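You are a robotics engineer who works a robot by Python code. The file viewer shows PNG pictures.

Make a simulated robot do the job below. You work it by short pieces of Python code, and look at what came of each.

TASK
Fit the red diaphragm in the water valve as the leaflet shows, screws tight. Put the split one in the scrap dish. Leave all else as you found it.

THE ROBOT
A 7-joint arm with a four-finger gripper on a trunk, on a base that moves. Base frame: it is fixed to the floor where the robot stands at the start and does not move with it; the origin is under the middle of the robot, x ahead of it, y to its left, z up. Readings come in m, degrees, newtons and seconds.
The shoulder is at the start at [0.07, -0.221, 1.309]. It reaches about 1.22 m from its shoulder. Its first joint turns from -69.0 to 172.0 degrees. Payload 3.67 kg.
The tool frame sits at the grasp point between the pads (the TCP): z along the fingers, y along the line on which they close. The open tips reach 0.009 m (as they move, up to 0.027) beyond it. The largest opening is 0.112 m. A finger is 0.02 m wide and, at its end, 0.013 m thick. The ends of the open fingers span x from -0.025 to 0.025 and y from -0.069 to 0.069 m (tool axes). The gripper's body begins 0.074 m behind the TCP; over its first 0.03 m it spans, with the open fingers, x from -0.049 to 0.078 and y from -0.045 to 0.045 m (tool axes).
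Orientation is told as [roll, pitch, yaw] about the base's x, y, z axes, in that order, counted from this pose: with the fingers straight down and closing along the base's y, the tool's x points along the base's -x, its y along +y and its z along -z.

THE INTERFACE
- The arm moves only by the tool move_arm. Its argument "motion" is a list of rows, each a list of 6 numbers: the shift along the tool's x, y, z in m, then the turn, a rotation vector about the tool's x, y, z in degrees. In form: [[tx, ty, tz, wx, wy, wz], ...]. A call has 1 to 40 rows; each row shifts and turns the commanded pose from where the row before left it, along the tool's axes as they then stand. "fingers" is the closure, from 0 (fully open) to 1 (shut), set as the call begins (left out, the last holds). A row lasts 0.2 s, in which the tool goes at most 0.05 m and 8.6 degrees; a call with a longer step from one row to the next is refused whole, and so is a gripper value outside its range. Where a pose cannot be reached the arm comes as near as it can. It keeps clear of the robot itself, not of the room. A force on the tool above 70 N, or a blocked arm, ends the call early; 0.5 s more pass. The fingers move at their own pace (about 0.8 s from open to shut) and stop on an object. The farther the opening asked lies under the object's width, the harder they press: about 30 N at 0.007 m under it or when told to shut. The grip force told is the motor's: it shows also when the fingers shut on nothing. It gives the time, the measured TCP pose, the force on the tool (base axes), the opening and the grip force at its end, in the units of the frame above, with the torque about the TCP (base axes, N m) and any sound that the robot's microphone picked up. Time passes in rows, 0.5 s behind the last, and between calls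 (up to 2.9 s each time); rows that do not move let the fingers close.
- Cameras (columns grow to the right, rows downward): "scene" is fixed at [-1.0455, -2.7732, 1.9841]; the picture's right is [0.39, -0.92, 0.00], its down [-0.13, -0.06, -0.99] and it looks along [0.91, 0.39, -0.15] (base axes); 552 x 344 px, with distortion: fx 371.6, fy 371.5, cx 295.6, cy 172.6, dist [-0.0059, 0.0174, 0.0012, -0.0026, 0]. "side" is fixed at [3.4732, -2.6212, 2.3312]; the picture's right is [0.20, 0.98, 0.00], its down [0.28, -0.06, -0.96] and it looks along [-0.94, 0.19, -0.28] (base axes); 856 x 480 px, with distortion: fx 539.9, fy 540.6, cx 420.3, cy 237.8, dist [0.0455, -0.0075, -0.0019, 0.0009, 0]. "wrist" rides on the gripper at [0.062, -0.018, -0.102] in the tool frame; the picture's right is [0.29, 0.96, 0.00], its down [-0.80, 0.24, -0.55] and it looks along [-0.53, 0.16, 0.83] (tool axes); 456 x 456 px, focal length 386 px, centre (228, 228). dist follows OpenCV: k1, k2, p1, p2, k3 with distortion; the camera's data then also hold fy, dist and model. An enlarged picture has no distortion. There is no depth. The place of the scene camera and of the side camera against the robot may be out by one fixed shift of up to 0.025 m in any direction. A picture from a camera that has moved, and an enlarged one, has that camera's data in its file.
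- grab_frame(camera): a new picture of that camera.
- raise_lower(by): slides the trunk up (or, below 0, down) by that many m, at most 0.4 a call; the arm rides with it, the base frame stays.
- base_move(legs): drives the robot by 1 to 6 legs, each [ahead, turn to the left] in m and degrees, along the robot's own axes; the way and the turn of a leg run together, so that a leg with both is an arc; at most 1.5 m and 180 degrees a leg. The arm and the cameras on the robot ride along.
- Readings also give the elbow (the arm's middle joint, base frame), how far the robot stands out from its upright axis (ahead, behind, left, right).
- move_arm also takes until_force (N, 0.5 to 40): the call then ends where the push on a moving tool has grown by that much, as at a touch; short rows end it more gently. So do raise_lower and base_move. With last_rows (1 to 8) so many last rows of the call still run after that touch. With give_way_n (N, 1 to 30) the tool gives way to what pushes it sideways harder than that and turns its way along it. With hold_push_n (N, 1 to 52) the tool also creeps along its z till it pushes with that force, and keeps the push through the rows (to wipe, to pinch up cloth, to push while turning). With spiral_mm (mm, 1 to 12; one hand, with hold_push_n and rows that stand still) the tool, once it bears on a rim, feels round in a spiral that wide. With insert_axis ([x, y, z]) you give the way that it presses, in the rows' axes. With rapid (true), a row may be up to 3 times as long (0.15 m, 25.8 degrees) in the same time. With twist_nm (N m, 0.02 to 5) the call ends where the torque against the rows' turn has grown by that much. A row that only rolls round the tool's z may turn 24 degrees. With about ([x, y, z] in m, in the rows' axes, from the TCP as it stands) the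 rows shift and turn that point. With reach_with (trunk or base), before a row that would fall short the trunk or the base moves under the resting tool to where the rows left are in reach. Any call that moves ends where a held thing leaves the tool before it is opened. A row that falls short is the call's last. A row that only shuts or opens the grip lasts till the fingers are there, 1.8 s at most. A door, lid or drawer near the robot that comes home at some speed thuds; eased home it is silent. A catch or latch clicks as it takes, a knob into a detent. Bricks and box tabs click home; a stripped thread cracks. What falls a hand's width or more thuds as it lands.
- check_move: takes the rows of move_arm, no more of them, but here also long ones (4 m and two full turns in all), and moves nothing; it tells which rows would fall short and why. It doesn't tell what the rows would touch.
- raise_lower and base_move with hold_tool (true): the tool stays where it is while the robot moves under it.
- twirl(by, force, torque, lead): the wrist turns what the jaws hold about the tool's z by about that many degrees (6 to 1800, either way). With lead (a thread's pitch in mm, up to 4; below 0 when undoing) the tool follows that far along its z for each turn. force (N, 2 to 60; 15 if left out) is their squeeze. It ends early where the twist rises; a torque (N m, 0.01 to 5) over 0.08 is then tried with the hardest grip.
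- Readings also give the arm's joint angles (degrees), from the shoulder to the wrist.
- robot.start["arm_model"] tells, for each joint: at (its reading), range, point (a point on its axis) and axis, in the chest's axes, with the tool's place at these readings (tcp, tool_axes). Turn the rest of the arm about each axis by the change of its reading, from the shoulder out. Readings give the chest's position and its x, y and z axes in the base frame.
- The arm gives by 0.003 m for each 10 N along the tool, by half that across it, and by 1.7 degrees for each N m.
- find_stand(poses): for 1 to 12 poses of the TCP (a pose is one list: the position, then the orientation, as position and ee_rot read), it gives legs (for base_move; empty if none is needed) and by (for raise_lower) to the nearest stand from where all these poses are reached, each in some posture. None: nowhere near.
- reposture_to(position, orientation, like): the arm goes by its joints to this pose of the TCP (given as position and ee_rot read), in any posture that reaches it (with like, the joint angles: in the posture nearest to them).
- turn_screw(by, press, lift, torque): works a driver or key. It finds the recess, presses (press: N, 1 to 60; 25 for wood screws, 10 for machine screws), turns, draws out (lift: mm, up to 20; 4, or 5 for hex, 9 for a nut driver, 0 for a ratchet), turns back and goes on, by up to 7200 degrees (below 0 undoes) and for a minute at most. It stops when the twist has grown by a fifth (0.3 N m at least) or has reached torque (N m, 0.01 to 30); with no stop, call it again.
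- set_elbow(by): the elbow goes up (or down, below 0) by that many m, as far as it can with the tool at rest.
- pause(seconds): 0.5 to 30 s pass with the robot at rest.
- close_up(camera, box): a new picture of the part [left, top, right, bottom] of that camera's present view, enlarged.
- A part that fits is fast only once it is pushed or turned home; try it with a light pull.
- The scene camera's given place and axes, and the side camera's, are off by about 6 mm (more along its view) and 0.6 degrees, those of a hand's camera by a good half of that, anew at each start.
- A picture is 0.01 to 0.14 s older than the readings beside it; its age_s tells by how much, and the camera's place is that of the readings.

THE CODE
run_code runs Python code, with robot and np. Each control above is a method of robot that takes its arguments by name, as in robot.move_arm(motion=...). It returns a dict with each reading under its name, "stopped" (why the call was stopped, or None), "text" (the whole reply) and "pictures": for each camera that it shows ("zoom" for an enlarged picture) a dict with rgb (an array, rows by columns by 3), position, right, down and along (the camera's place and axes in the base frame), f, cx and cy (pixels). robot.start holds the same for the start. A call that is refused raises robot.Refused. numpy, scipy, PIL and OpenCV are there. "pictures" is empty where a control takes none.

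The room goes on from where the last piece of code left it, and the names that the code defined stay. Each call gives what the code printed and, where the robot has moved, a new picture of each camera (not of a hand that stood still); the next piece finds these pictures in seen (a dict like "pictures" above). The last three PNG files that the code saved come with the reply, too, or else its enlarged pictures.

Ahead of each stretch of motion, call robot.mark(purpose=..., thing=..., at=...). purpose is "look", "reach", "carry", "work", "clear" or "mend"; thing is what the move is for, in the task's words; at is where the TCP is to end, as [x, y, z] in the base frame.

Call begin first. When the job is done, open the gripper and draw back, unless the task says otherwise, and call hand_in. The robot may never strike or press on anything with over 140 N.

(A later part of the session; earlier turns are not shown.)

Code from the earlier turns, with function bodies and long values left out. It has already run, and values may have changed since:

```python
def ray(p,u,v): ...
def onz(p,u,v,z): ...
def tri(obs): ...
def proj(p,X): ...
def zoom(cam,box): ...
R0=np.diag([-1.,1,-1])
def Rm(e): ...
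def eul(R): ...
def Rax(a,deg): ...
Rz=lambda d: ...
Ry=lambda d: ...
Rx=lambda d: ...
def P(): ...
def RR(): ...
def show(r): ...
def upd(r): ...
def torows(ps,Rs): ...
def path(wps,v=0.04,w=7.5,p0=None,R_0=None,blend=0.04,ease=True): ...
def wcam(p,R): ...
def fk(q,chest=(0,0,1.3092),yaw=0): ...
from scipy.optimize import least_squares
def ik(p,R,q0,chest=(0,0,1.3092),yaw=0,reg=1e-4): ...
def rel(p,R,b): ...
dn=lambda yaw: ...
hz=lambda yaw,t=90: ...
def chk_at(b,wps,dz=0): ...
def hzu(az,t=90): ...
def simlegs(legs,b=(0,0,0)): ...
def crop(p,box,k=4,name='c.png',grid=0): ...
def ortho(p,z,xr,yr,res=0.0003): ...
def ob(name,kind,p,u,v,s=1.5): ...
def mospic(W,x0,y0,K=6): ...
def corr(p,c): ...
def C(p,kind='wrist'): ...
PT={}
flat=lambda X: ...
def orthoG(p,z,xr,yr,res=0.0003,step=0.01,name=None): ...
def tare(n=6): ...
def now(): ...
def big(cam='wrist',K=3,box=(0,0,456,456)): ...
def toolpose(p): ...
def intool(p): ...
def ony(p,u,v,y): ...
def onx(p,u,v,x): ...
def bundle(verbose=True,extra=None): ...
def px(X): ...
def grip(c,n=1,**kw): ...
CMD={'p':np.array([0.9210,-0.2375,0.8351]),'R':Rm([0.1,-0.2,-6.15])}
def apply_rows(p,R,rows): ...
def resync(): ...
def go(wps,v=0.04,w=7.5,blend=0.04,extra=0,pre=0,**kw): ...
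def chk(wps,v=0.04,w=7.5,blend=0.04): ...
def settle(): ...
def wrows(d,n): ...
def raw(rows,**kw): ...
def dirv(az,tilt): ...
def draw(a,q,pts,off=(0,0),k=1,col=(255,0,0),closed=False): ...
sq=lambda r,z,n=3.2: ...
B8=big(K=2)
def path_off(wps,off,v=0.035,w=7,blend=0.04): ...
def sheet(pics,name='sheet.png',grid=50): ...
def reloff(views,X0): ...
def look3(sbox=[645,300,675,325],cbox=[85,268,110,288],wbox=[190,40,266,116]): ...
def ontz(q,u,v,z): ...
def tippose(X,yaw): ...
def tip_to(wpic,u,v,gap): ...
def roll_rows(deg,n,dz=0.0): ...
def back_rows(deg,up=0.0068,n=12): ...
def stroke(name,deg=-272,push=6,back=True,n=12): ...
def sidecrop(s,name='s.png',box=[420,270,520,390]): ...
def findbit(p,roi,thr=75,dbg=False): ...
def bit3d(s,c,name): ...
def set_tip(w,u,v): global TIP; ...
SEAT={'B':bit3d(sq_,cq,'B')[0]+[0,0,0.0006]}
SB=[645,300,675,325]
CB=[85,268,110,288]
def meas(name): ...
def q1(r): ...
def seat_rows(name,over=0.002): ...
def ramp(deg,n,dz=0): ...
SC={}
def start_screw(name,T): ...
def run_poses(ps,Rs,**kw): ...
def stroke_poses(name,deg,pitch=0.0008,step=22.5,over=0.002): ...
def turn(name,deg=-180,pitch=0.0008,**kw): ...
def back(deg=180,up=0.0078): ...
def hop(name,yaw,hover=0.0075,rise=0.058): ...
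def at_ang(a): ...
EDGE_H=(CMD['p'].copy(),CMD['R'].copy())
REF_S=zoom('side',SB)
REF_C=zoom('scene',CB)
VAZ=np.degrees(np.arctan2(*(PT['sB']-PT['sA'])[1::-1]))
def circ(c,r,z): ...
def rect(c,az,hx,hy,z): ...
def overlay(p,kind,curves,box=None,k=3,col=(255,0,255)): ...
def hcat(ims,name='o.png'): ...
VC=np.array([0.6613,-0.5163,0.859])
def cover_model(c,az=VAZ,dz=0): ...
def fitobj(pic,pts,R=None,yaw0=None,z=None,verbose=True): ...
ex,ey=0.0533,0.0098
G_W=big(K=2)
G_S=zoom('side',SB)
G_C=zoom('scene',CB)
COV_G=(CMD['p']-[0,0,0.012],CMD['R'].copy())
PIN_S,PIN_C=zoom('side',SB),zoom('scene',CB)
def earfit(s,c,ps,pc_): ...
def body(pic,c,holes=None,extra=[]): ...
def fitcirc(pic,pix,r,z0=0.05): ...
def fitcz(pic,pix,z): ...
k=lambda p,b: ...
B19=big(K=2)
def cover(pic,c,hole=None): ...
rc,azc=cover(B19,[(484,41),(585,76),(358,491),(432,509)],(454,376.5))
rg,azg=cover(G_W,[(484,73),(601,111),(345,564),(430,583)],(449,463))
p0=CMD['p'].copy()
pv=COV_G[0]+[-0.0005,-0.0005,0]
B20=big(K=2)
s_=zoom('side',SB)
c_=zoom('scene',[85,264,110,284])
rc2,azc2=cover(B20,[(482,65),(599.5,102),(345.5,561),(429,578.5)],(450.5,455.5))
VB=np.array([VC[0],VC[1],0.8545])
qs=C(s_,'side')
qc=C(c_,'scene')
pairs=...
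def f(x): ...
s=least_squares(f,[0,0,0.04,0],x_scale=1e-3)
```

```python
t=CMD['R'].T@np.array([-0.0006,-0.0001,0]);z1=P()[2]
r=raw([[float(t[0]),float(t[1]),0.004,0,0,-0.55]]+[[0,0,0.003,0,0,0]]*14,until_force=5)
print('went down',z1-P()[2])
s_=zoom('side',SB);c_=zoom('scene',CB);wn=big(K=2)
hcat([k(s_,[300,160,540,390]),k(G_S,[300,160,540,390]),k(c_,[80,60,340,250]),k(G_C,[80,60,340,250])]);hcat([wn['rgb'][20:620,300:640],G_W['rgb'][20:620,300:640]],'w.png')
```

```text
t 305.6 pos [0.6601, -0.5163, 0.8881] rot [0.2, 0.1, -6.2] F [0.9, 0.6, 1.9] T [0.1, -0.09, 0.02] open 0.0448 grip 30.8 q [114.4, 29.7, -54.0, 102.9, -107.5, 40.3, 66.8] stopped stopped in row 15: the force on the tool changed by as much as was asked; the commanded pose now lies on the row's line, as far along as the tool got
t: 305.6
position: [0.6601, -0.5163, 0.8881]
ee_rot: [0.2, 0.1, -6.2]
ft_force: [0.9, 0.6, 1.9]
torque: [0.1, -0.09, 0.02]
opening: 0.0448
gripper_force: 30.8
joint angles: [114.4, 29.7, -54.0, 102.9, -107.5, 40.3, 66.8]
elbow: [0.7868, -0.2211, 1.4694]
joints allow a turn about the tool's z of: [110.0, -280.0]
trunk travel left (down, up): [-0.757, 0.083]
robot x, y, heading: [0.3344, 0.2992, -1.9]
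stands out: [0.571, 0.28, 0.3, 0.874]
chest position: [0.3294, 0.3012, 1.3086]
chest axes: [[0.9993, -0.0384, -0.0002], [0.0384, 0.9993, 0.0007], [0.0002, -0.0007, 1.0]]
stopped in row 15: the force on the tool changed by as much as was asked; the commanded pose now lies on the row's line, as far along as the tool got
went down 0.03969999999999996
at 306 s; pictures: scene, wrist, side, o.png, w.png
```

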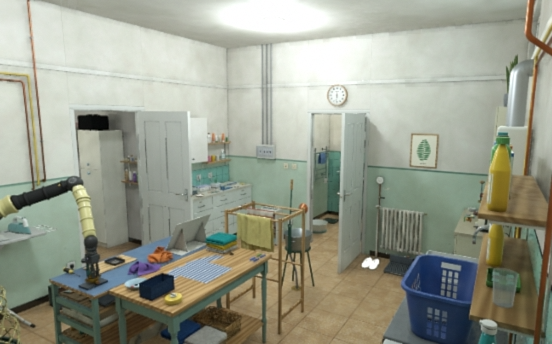

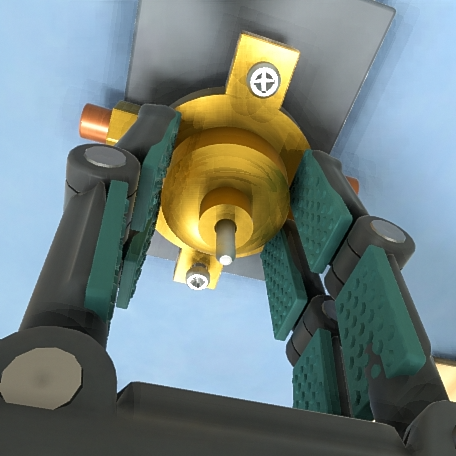

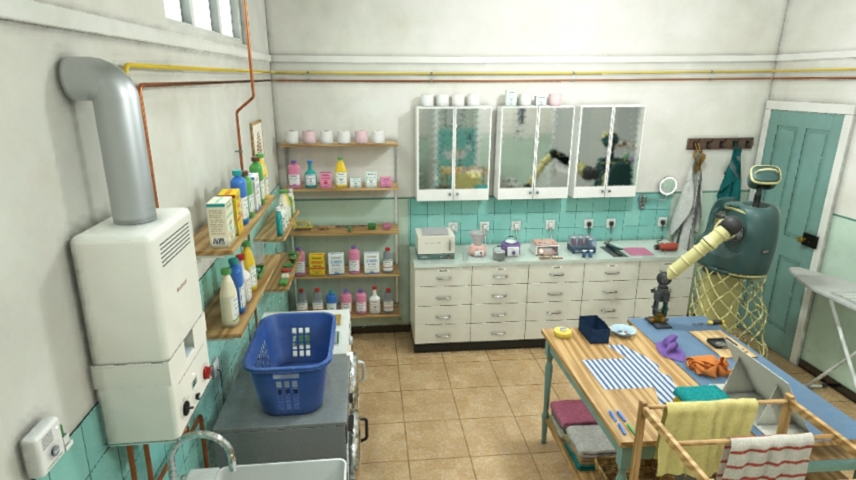

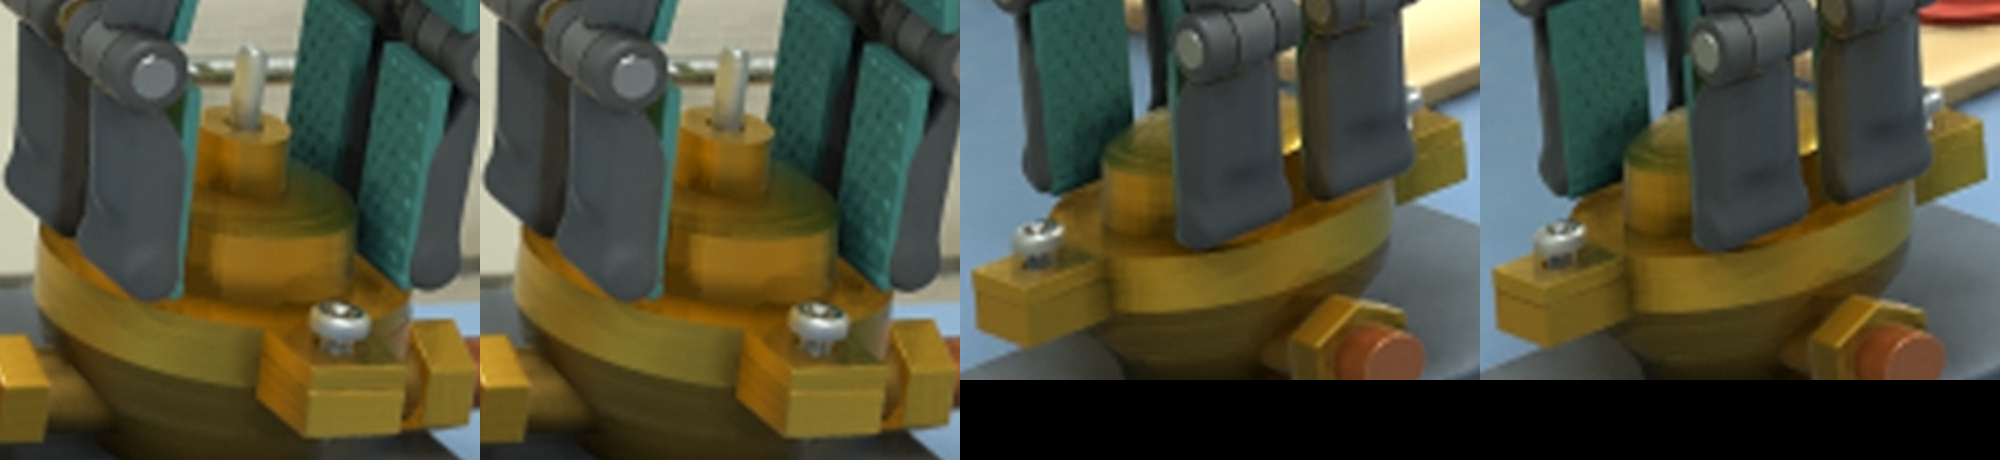

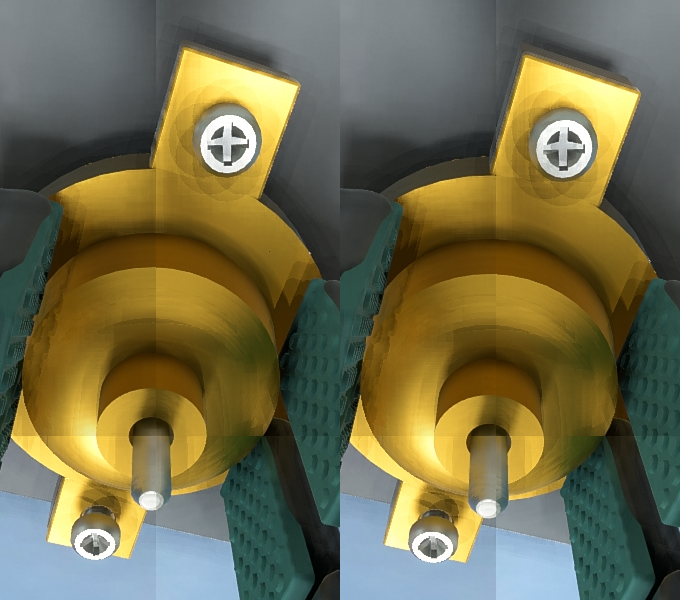

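```python
CMD['R']=dn(-6.2);CMD['p']=np.array([0.6601,-0.5163,0.8879])
robot.mark(purpose='clear',thing='valve cover',at=(CMD['p']+[0,0,0.06]).tolist())
grip(0.47)
RH=hzu(-95.7,86.4);pre=EDGE_H[0]+RH@np.array([0,0.001,-0.022])
wps=[(CMD['p']+[0,0.002,0.07],dn(-4)),(np.array([0.69,-0.33,0.97]),Rz(-95.7)@Ry(-28)@Rz(135)@R0),(pre+[0,0.005,0.06],hzu(-95.7,80)),(pre,RH)]
chk(wps,w=8,blend=0.03)
robot.mark(purpose='reach',thing='screwdriver',at=EDGE_H[0].tolist())
go(wps,w=8,blend=0.03,extra=1);W21=settle()
B21=big(K=2);crop(B21,[0,100,912,600],1,'b.png',50)
s1=zoom('side',[690,300,770,345]);c1=zoom('scene',[45,245,105,290]);sheet([s1,c1])
REF2_S,REF2_C=zoom('side',SB),zoom('scene',CB);hcat([k(REF2_S,[300,160,540,390]),k(REF_S,[300,160,540,390]),k(REF2_C,[80,50,340,250]),k(REF_C,[80,50,340,250])])
```

```text
t 306.5 pos [0.6599, -0.5162, 0.8883] rot [0.2, 0.1, -6.1] F [-0.7, -1.0, 0.2] T [0.01, 0.0, 0.02] open 0.0593 grip 0.1 q [114.4, 29.7, -54.0, 103.0, -107.5, 40.3, 66.7] stopped None
20 every row is in reach
t 312.5 pos [0.7314, -0.1029, 0.8195] rot [0.6, 86.6, 85.1] F [0.5, -0.8, -0.3] T [-0.02, -0.02, 0.0] open 0.0593 grip 0.1 q [91.4, -10.5, -1.4, 114.7, 100.7, 79.9, -157.4] stopped None
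   meas-cmd mm [-2.   0.9  0.1] deg [-0.2   0.05  0.2 ]
   cam-cmd mm [-1.4 -1.5 -1.1] deg [-0.18  0.19  0.22]
at 313 s; pictures: scene, wrist, side, b.png, sheet.png, o.png
```

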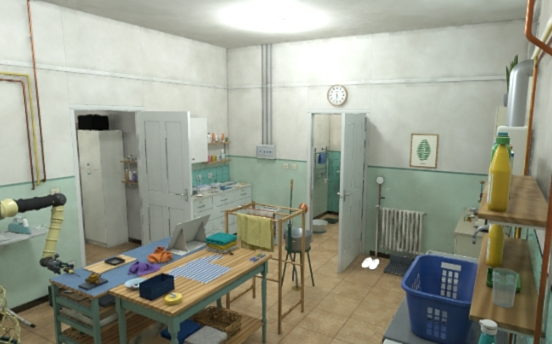

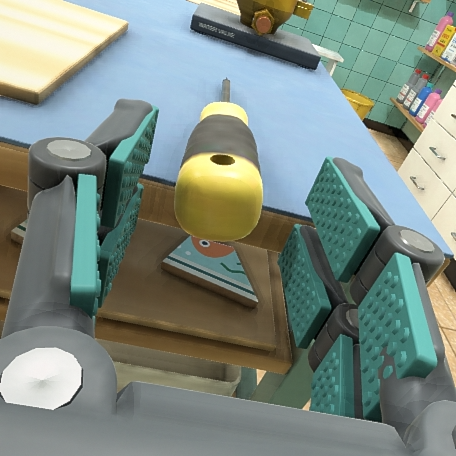

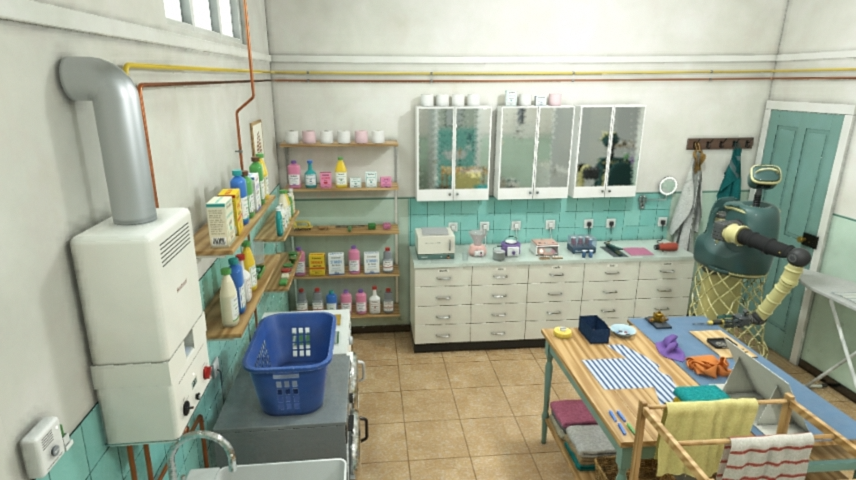

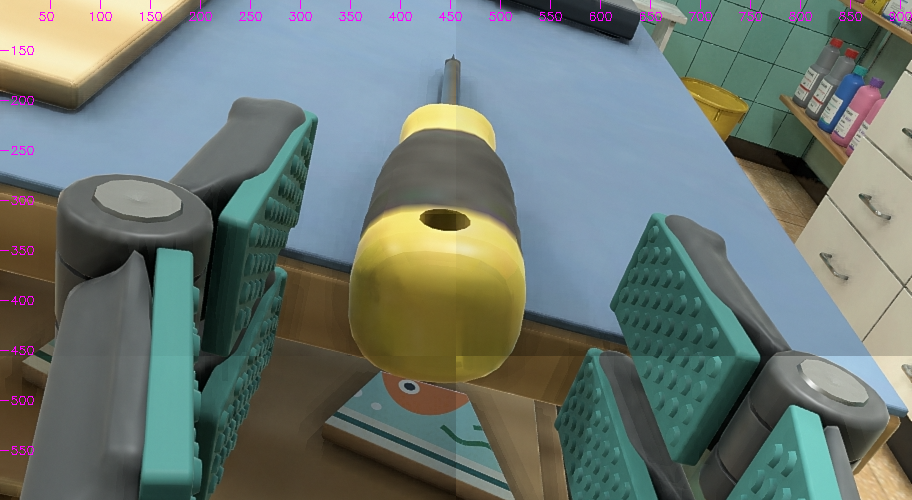

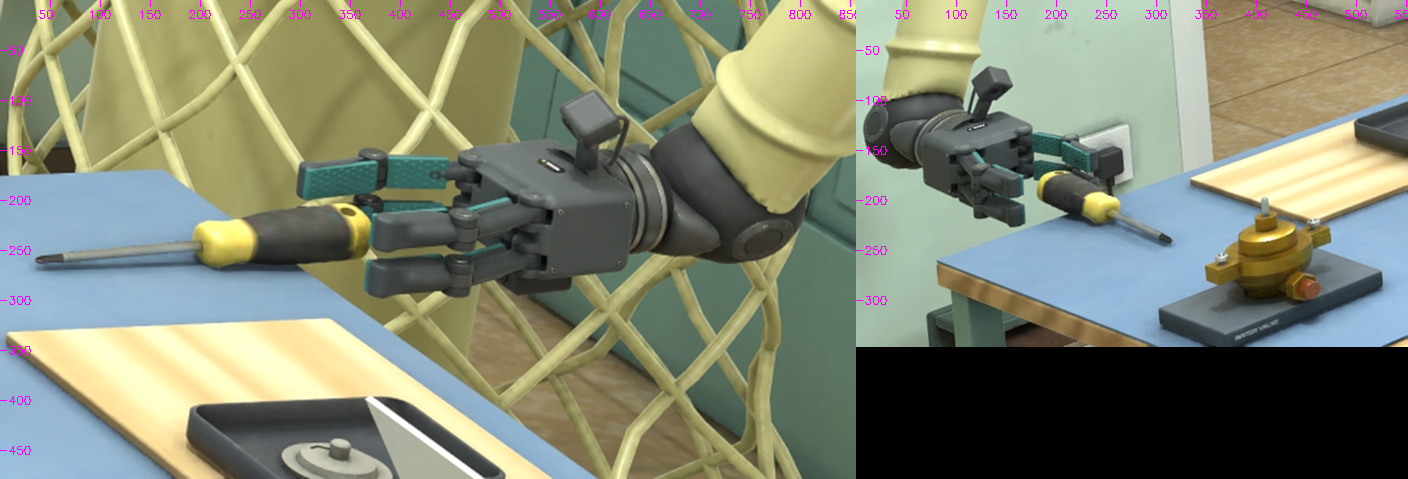

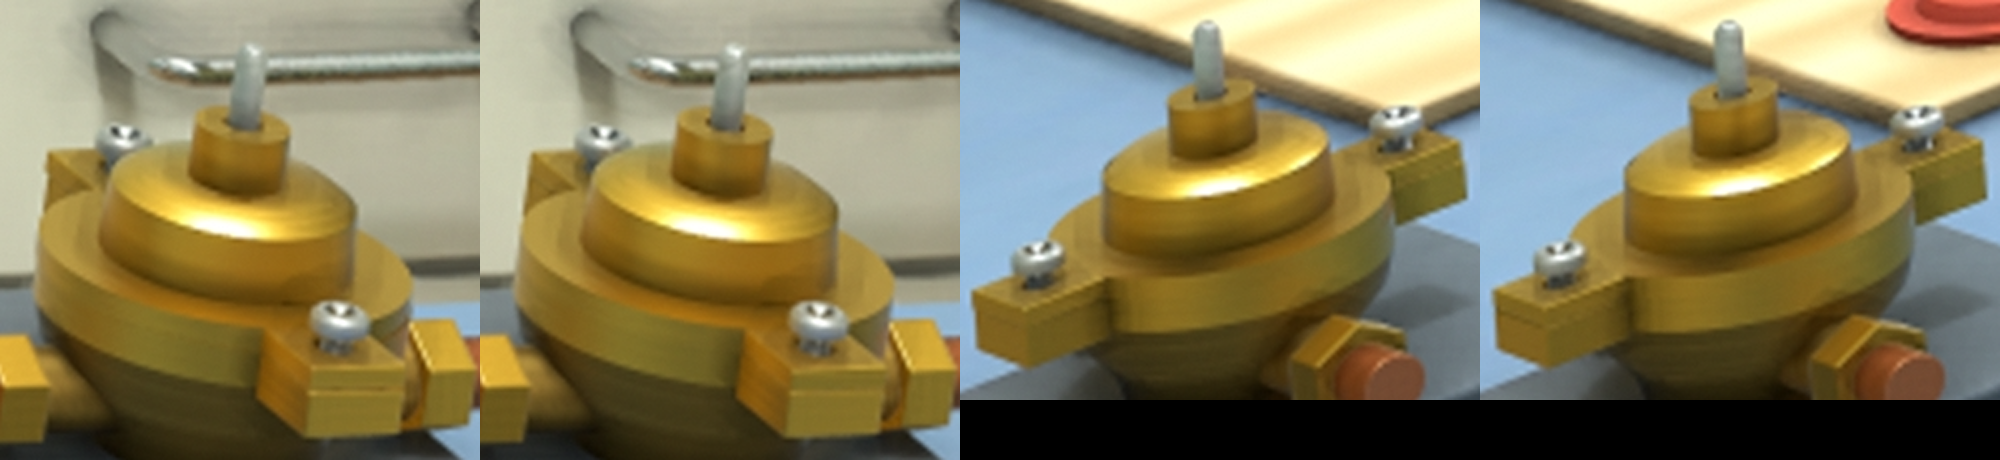

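```python
q=C(intool(B21));q8=C(intool(B8))
h8=onx(q8,455,381,0.0142);print('hole ref',h8,'tip ref',ontz(q8,451,172,0.1915))
# depth from the table edge in both pictures (table top is 0.0185 under the handle axis there)
pp,Rr=toolpose(B21);print('height',pp[2],P()[2])
for xx in(0.0142,0.013): print('hole',onx(q,445,319,xx))
print('tip',ontz(q,453,157,0.2135))
for nm,qq,pts in(('ref',q8,[(0,358),(912,573)]),('now',q,[(0,285),(600,441)])): print(nm,[onx(qq,u,v,-0.0183).round(4) for u,v in pts])
for nm,qq,l,r_ in(('ref',q8,(345,475),(545,462)),('now',q,(349,392),(525,392))):
    z=0.003 if nm=='ref' else 0.025
    a,b=ontz(qq,*l,z),ontz(qq,*r_,z);print(nm,'butt centre',((a+b)/2).round(4),np.linalg.norm(a-b).round(4))
```

```text
hole ref [ 0.0142     -0.00349893 -0.0016243 ] tip ref [-0.00096503  0.00047744  0.1915    ]
height 0.8182461193656716 0.8195
hole [ 0.0142     -0.00521018  0.02043497]
hole [ 0.013      -0.00488094  0.02327993]
tip [-0.00031819  0.00112958  0.2135    ]
ref [array([-0.0183, -0.0819,  0.0244]), array([-0.0183,  0.1157,  0.0264])]
now [array([-0.0183, -0.0946,  0.0519]), array([-0.0183,  0.0427,  0.0506])]
ref butt centre [-0.0049  0.0003  0.003 ] 0.0343
now butt centre [-0.0027 -0.002   0.025 ] 0.0339
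at 313 s; pictures: none, as the robot has not moved
```

```python
go([(CMD['p']+CMD['R']@np.array([0.0002,-0.002,0.0238]),CMD['R']@Rx(-0.75))],v=0.012)
grip(1.0)
EDGE_H=(CMD['p'].copy(),CMD['R'].copy())
B22=big(K=2);hcat([B22['rgb'][120:600,280:640],B8['rgb'][120:600,280:640]])
TIP=np.array([0,0.0005,0.1905]);t0=CMD['p']+CMD['R']@TIP
for yw,mid in((84,hzu(-95.7,20)),(0,Rz(-95.7)@Ry(-20)@Rz(120)@R0),(-90,Rz(-95.7)@Ry(-20)@Rz(70)@R0),(170,Rz(-95.7)@Ry(-20)@Rz(240)@R0)):
    wps=[(t0+[0,-0.005,0.045],CMD['R']@Ry(-3)),(np.array([0.705,-0.46,0.915]),mid),(PT['sB']+[0,0,0.018],dn(yw))]
    rows,o=path_off(wps,TIP,w=8)
    print(yw,len(rows),robot.check_move(motion=rows)['text'][:120])
    for deg in(90,180,270,-90,-180,-270):
        print('    ',deg,robot.check_move(motion=rows+[[0,0,0,0,0,deg/9]]*9)['text'][:75])
```

```text
t 314.1 pos [0.7305, -0.1256, 0.8178] rot [0.8, 86.6, 84.7] F [0.1, 0.6, -0.6] T [0.03, -0.03, -0.05] open 0.0593 grip 0.0 q [91.2, -9.0, -2.9, 114.7, 99.2, 78.9, -157.4] stopped None
   meas-cmd mm [-2.5  2.  -0.3] deg [-0.2   0.02  0.35]
t 314.9 pos [0.7306, -0.1259, 0.8179] rot [1.3, 86.3, 85.2] F [0.1, 0.0, 0.4] T [0.05, 0.0, -0.02] open 0.0317 grip 30.2 q [91.3, -9.0, -2.9, 114.8, 99.1, 78.9, -157.4] stopped None
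84 13 every row is in reach
     90 every row is in reach
     180 every row is in reach
     270 every row is in reach
     -90 would fall short: row 19, 20, 21, 22 (row 19: joint 1, 7 at its end (1 is a
     -180 would fall short: row 16, 17, 18, 19, 20, 21, 22 (row 16: joint 1, 7 at its
     -270 would fall short: row 15, 16, 17, 18, 19, 20, 21, 22 (row 15: joint 1, 7 at
0 17 would fall short: row 12, 13, 14, 15, 16, 17 (row 12: joint 1, 7 at its end (1 is at the shoulder); short by 0.013 m and
     90 would fall short: row 12, 13, 14, 15, 16, 17, 18, 19, 20, 21 (row 12: joint
     180 would fall short: row 12, 13, 14, 15, 16, 17, 18, 19 (row 12: joint 1, 7 at
     270 would fall short: row 12, 13, 14, 15, 16, 17, 18, 19 (row 12: joint 1, 7 at
     -90 would fall short: row 12, 13, 14, 15, 16, 17, 18, 19, 20, 21, 22, 23, 24, 2
     -180 would fall short: row 12, 13, 14, 15, 16, 17, 18, 19, 20, 21, 22, 23, 24, 2
     -270 would fall short: row 12, 13, 14, 15, 16, 17, 18, 19, 20, 21, 22, 23, 24, 2
-90 26 every row is in reach
     90 every row is in reach
     180 every row is in reach
     270 every row is in reach
     -90 would fall short: row 31, 32, 33, 34, 35 (row 31: joint 1, 7 at its end (1 
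     -180 would fall short: row 29, 30, 31, 32, 33, 34, 35 (row 29: joint 1, 7 at its
     -270 would fall short: row 28, 29, 30, 31, 32, 33, 34 (row 28: joint 1, 7 at its
170 18 would fall short: row 7, 8, 9, 10, 11, 12, 13, 14, 15, 16, 17, 18 (row 7: joint 4 at its end (1 is at the shoulder); sho
     90 would fall short: row 7, 8, 9, 10, 11, 12, 13, 16, 17, 18, 19, 20, 21 (row 
     180 would fall short: row 7, 8, 9, 10, 11, 12, 13, 16, 17, 18, 19, 20 (row 7: j
     270 would fall short: row 7, 8, 9, 10, 11, 12, 13, 16, 17, 18, 19 (row 7: joint
     -90 would fall short: row 7, 8, 9, 10, 11, 12, 13, 16, 17, 18, 19, 20, 21, 22, 
     -180 would fall short: row 7, 8, 9, 10, 11, 12, 13, 16, 17, 18, 19, 20, 21, 22, 
     -270 would fall short: row 7, 8, 9, 10, 11, 12, 13, 16, 17, 18, 19, 20, 21, 22,
at 315 s; pictures: scene, wrist, side, o.png
```

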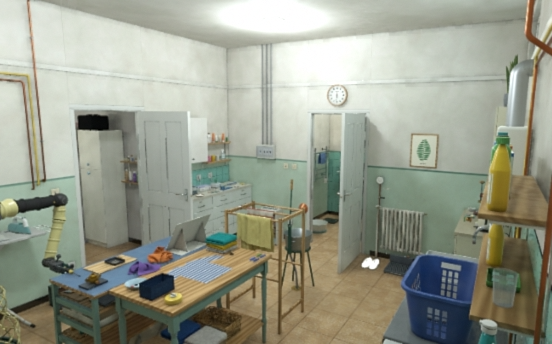

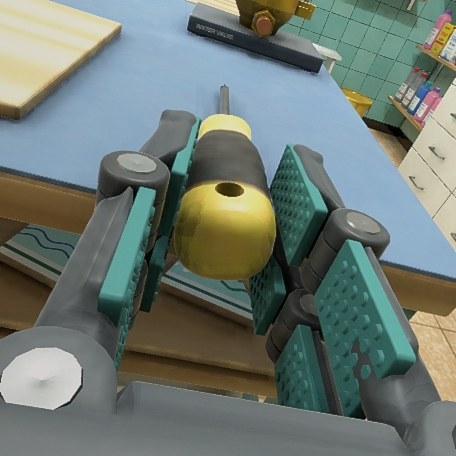

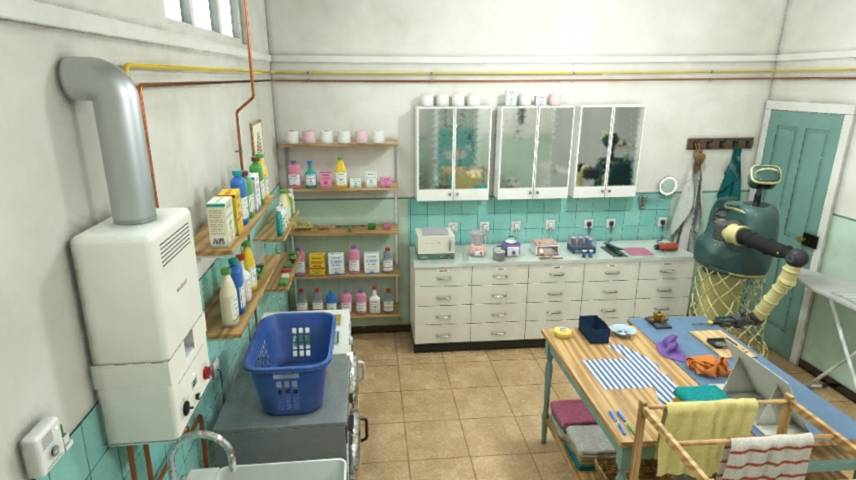

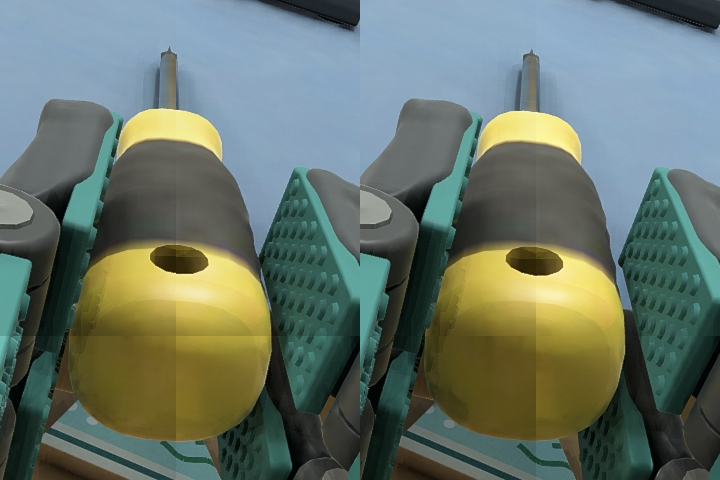

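```python
CMD['p']=np.array([0.7308,-0.1262,0.8179]);t0=CMD['p']+CMD['R']@TIP
wps=[(t0+[0,-0.005,0.045],CMD['R']@Ry(-3)),(np.array([0.705,-0.46,0.915]),hzu(-95.7,20)),(PT['sB']+[0,-0.001,0.014],dn(84))]
rows,o=path_off(wps,TIP,w=7.5);print(max(np.linalg.norm(r[:3]) for r in rows))
robot.mark(purpose='carry',thing='screwdriver',at=(PT['sB']+[0,0,0.2]).tolist())
r=raw(rows+[[0.]*6]);print(r['text'].split('\n')[9:10]);settle()
w_,s_,c_=look3();print(bit3d(s_,c_,'B'),SEAT);crop(w_,[160,190,290,320],6,'a.png',10)
```

```text
0.0468440767809719
t 319.1 pos [0.7085, -0.5234, 1.0657] rot [-0.1, 0.0, 84.3] F [-0.6, -0.4, -1.0] T [0.02, -0.03, 0.03] open 0.0317 grip 30.2 q [150.0, 32.3, -53.6, 103.7, 13.1, -34.4, -157.0] stopped None
   meas-cmd mm [ 4.2 -1.8 -2. ]
["joints allow a turn about the tool's z of: [360.0, -50.0]"]
   cam-cmd mm [ 4.  -1.1 -2.1] deg [ 0.01 -0.05  0.35]
(array([ 0.70966571, -0.52376689,  0.89039017]), (array([478.9, 270.1]), array([310.2,  55.1]), np.float64(11.5), np.float64(8.75), [0.0006, 0.0006])) {'B': array([ 0.70328397, -0.52137753,  0.87937254]), 'A': array([ 0.61745555, -0.51137763,  0.8790096 ])}
at 319 s; pictures: scene, wrist, side, sheet.png, a.png
```

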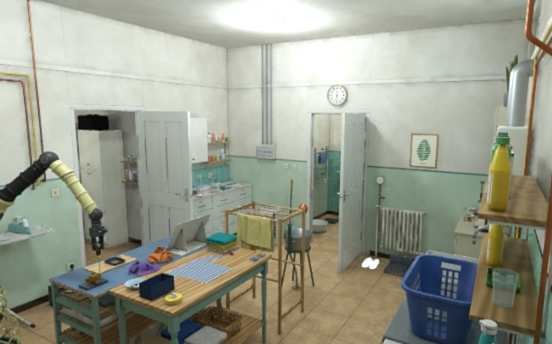

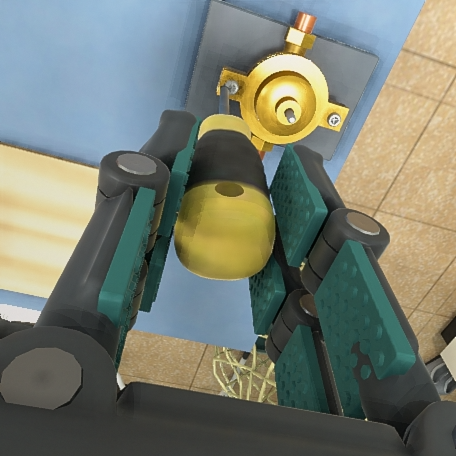

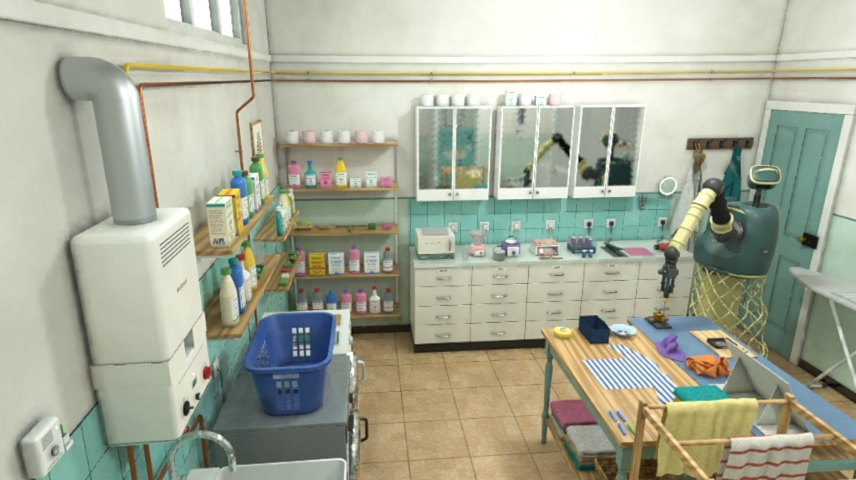

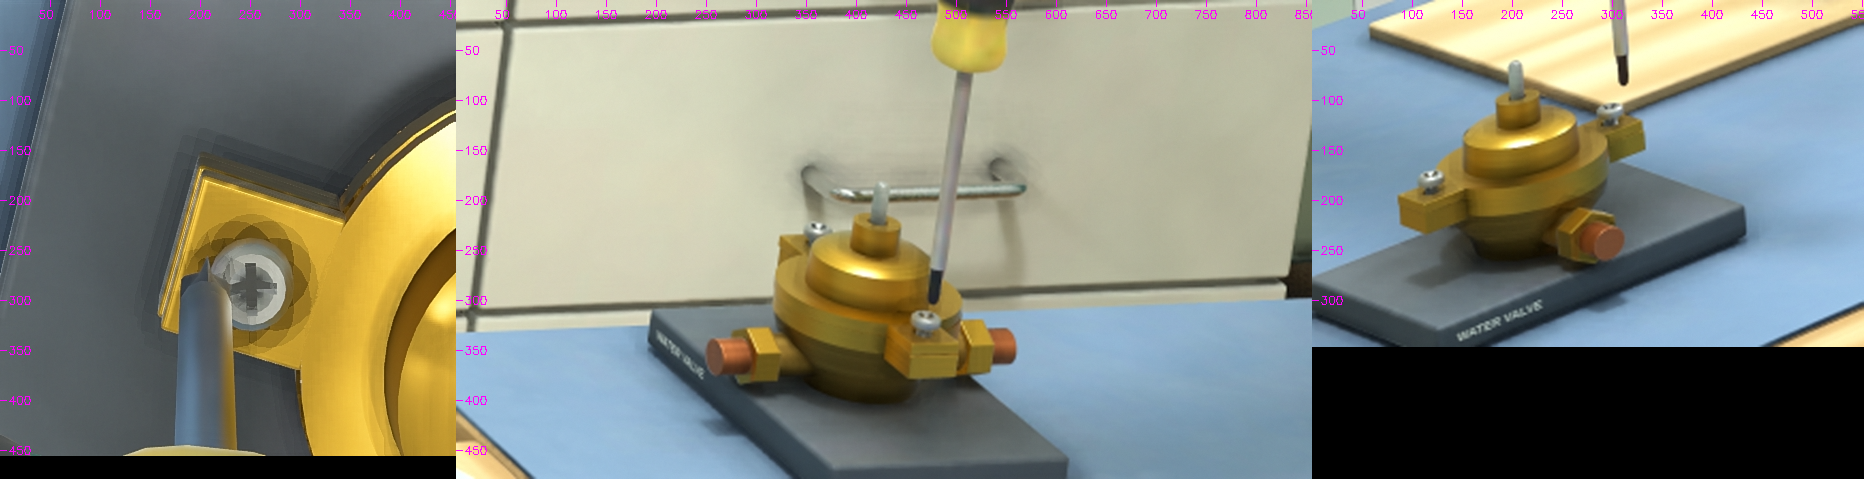

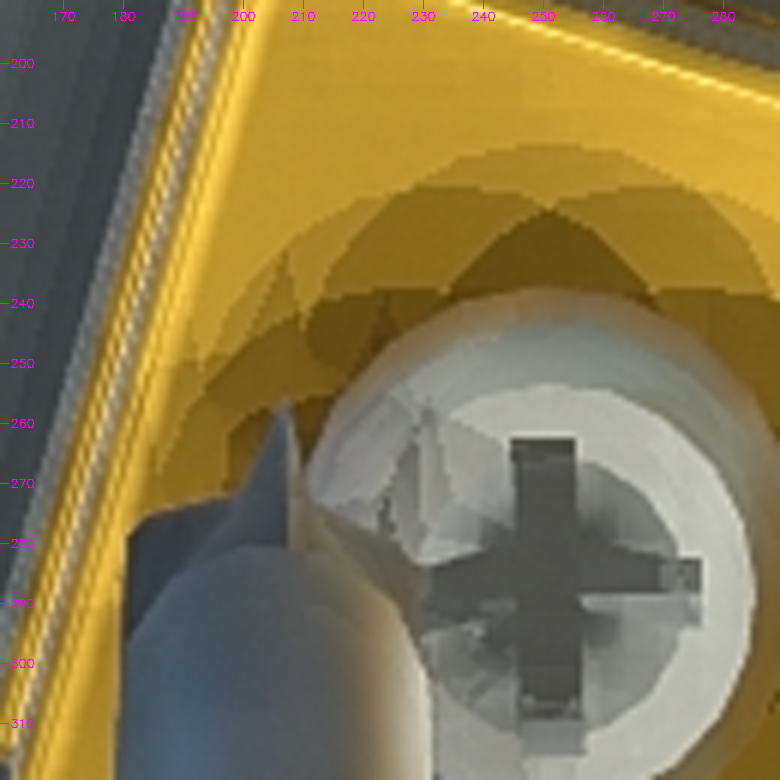

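```python
set_tip(w_,205.5,279.5);TIP[2]=0.191
e=ontz(C(intool(w_)),251,289,0.191+0.008)-TIP;ew=RR()@e;X,ok=meas('B');print(ew,SEAT['B']-X)
SEAT['B']=np.array([0.7031,-0.5211,0.8794])
mv=np.r_[((SEAT['B']-X)[:2]+ew[:2])/2,-0.005]
SC['p']=P();SC['R']=dn(84.3)
R=SC['R']@Rz(-5);run_poses([SC['p']+mv*[0.6,0.6,0.5],SC['p']+mv],[SC['R']@Rz(-3),R])
w_,s_,c_=look3();X,info=bit3d(s_,c_,'B');print((SEAT['B']-X)*1e3)
SC['ds']=X-(SC['p']+SC['R']@np.r_[TIP[:2]*0.93,0.179]);print(SC['ds']);crop(w_,[150,200,280,330],4,'a.png',10)
```

```text
TIP [-0.0013 -0.0004  0.1925]
[-0.00626911  0.00220523 -0.00801128] [-0.00641132  0.00237731 -0.01096304]
  t 320.8 z 1.064 yaw 89.0 F [-0.9, -0.2, -1.1] Tz 0.01 
[ 0.8964375  -3.04547657 -8.94004681]
[-0.00024547  0.00172837  0.00664005]
at 321 s; pictures: scene, wrist, side, sheet.png, a.png
```

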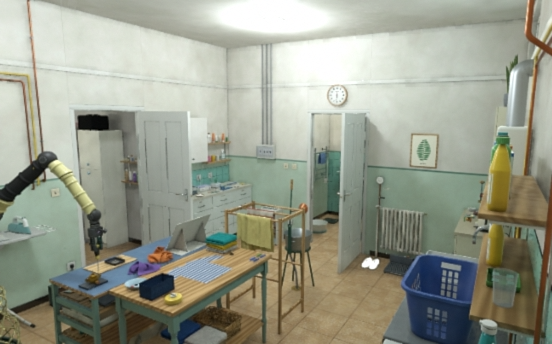

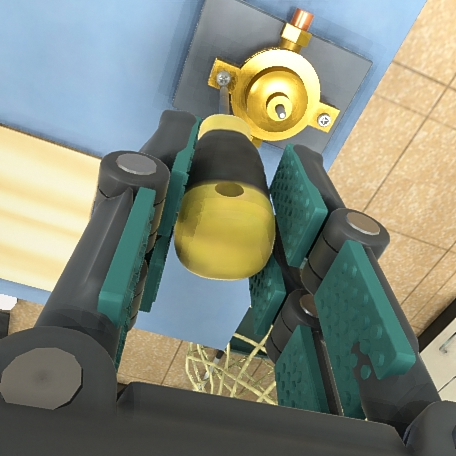

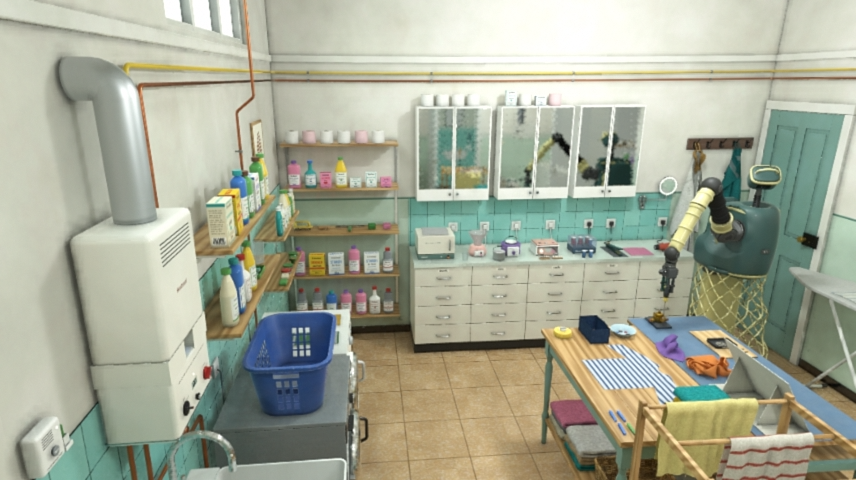

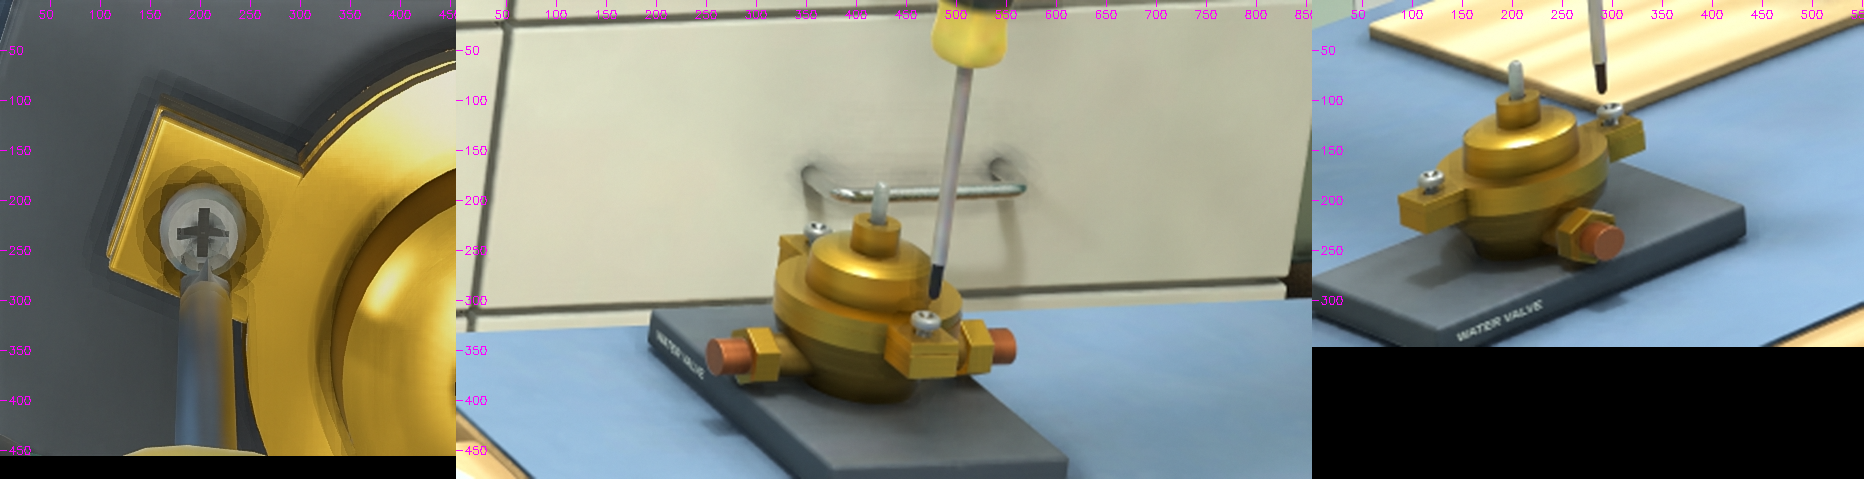

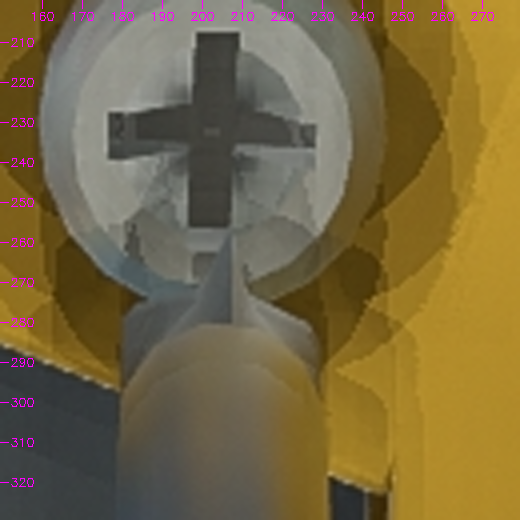

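```python
e=SEAT['B']-X
run_poses([SC['p']+[e[0],e[1],-0.003]],[SC['R']])
X,ok=meas('B');print((SEAT['B']-X)*1e3);SC['ds']=X-(SC['p']+SC['R']@np.r_[TIP[:2]*0.93,0.179])
T0=np.array([-0.0005,0.0])
robot.mark(purpose='work',thing='screw',at=(P()-[0,0,0.006]).tolist())
TURN={'A':0,'B':0};ZB0=SEAT['B'][2]
if np.hypot(*(SEAT['B']-X)[:2])<0.002:
    good=turn('B',180,pitch=0.0006,step=11,over=0.002);print(good)
w_,s_,c_=look3()
```

```text
t 322.1 z 1.0608 yaw 89.0 F [0.9, -0.2, -0.7] Tz 0.01 
[ 0.50832807  1.41285321 -4.9668131 ]
 hover off [ 0.5  1.4 -5. ] tip in hand [-1.2 -0.4]
  t 326.9 z 1.0551 yaw -90.7 F [2.2, -0.4, 5.5] Tz -0.01 
 seated: moved mm [ 0.3   0.24 -0.72] z 0.8787
True
at 327 s; pictures: scene, wrist, side, sheet.png
```

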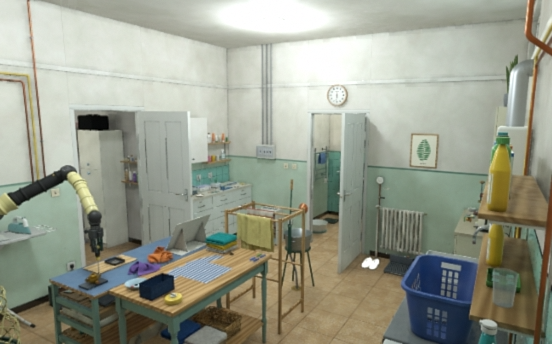

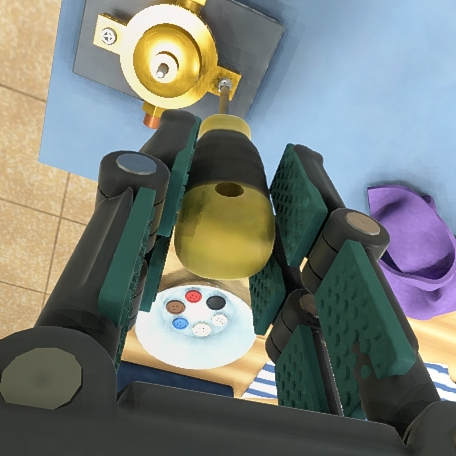

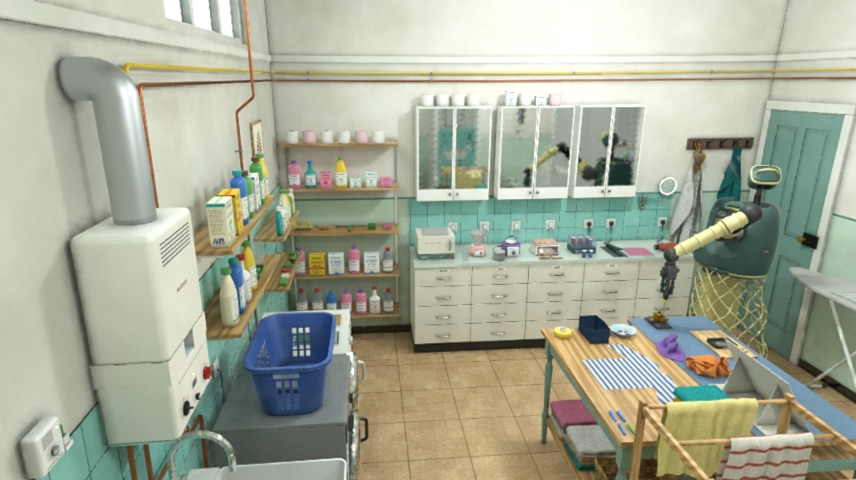

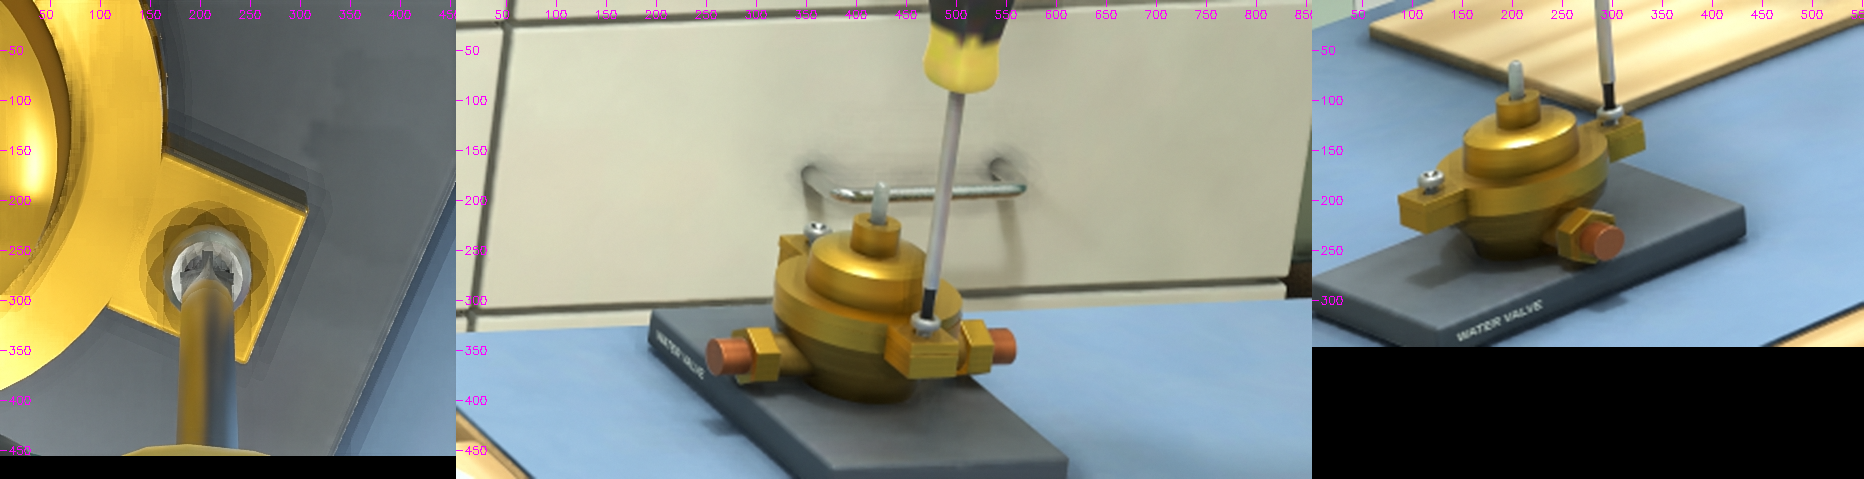

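```python
def more(name,deg,pitch=0.001,shift=(0,0,0),step=22.5,**kw):
    p=SC['p'];R=SC['R'];T=np.r_[T0,0.179];t=p+R@T;n=int(np.ceil(abs(deg)/step))+1;w=np.ones(n);w[0]=w[-1]=0.5;ps=[];Rs=[]
    for s in np.cumsum(w)/w.sum():
        Rk=R@Rz(deg*s);ps.append(t+np.array(shift)*s-[0,0,pitch*deg*s/360]-Rk@T);Rs.append(Rk)
    r=run_poses(ps,Rs,**kw);X,ok=meas(name);e=X-SEAT[name];print(' seated: moved mm',(e*1e3).round(2),'z',X[2].round(4))
    if ok: SEAT[name][2]=X[2];TURN[name]+=deg
    return r
more('B',180,shift=(0.0008,0,0))
for i in range(7):
    gap=SEAT['B'][2]-0.8755;print('gap',round(gap*1e3,2),TURN)
    if gap<0.00085: break
    back(-180)
    if i==0:
        w_=zoom('wrist',[190,40,266,116]);X,ok=meas('B');SC['ds']=X-(SC['p']+SC['R']@np.r_[-0.001,0,0.179]);print('ds',SC['ds'])
    if not turn('B',180,pitch=0.001): break
w2,s_,c_=look3();sheet([w_,w2,s_,c_])
```

```text
t 329.1 z 1.0544 yaw 89.6 F [0.9, -0.4, 8.2] Tz -0.02 
 seated: moved mm [ 0.31  0.21 -0.52] z 0.8782
gap 2.66 {'A': 0, 'B': 360}
  t 331.8 z 1.0593 yaw -91.0 F [0.3, 0.1, -0.6] Tz 0.02 
ds [-0.00195222  0.00120438  0.00464979]
 hover off [ 0.4 -0.4 -5.2] tip in hand [-1. -0.]
  t 334.7 z 1.0547 yaw 89.2 F [-0.8, 0.1, 6.1] Tz 0.01 
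 seated: moved mm [ 0.34  0.15 -0.46] z 0.8777
gap 2.2 {'A': 0, 'B': 540}
  t 337.3 z 1.0588 yaw -90.8 F [0.6, 0.0, -0.5] Tz -0.01 
 hover off [ 1.6  3.  -5. ] tip in hand [-3.5 -1.6]
  t 340.2 z 1.053 yaw 89.2 F [-0.8, 0.0, 4.6] Tz 0.01 
 seated: moved mm [ 0.5   0.13 -0.44] z 0.8773
gap 1.76 {'A': 0, 'B': 720}
  t 342.7 z 1.0602 yaw -90.7 F [-0.3, 0.1, -1.8] Tz 0.03 
 hover off [-0.7  3.2 -6.1] tip in hand [-3.7  0.7]
  t 345.8 z 1.0535 yaw 89.2 F [-0.9, -1.9, 4.5] Tz 0.03 
 seated: moved mm [ 0.36  0.13 -0.54] z 0.8767
gap 1.22 {'A': 0, 'B': 900}
  t 348.6 z 1.0575 yaw -90.7 F [-0.1, -0.6, -1.1] Tz -0.03 
 hover off [-0.6  2.1 -4.4] tip in hand [-2.6  0.6]
  t 351.6 z 1.0527 yaw 88.9 F [-0.6, -0.5, 2.0] Tz -0.02 
 seated: moved mm [ 0.43  0.16 -0.4 ] z 0.8763
gap 0.82 {'A': 0, 'B': 1080}
at 352 s; pictures: scene, wrist, side
```

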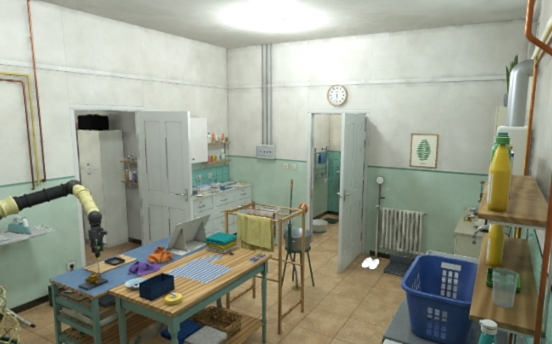

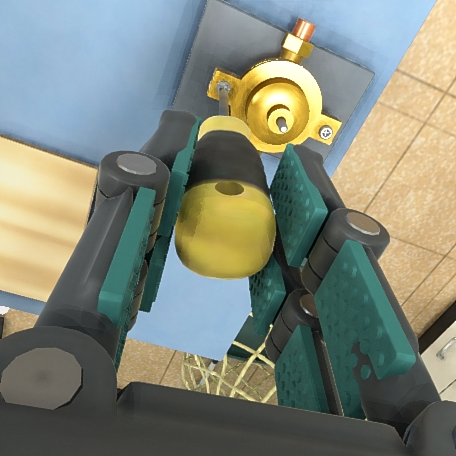

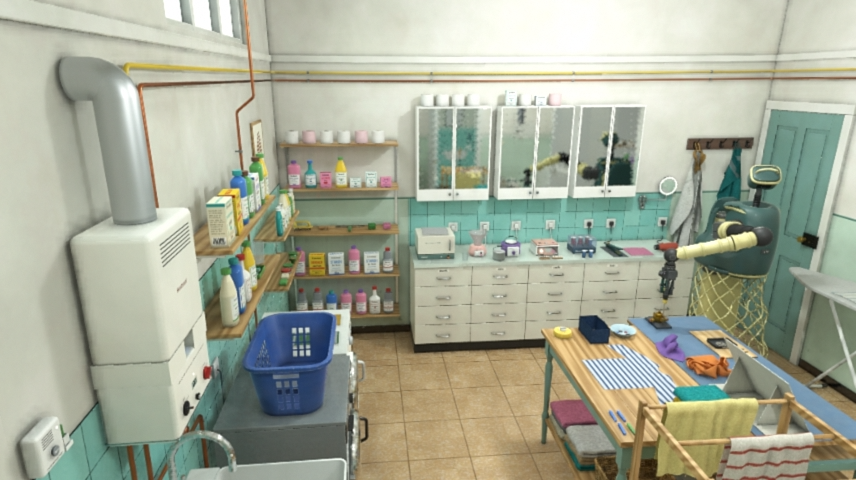

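```python
wa=zoom('wrist',[288,94,364,170]);hcat([k(wa,[170,170,290,290]),k(w2,[150,220,270,340])]);crop(wa,[170,170,290,290],6,'a.png',10);crop(w2,[150,220,270,340],6,'b.png',10)
print(proj(C(wa),PT['sA']+[0,0,0.004]))
```

```text
[220.71119669 220.6448399 ]
at 352 s; pictures: o.png, a.png, b.png
```

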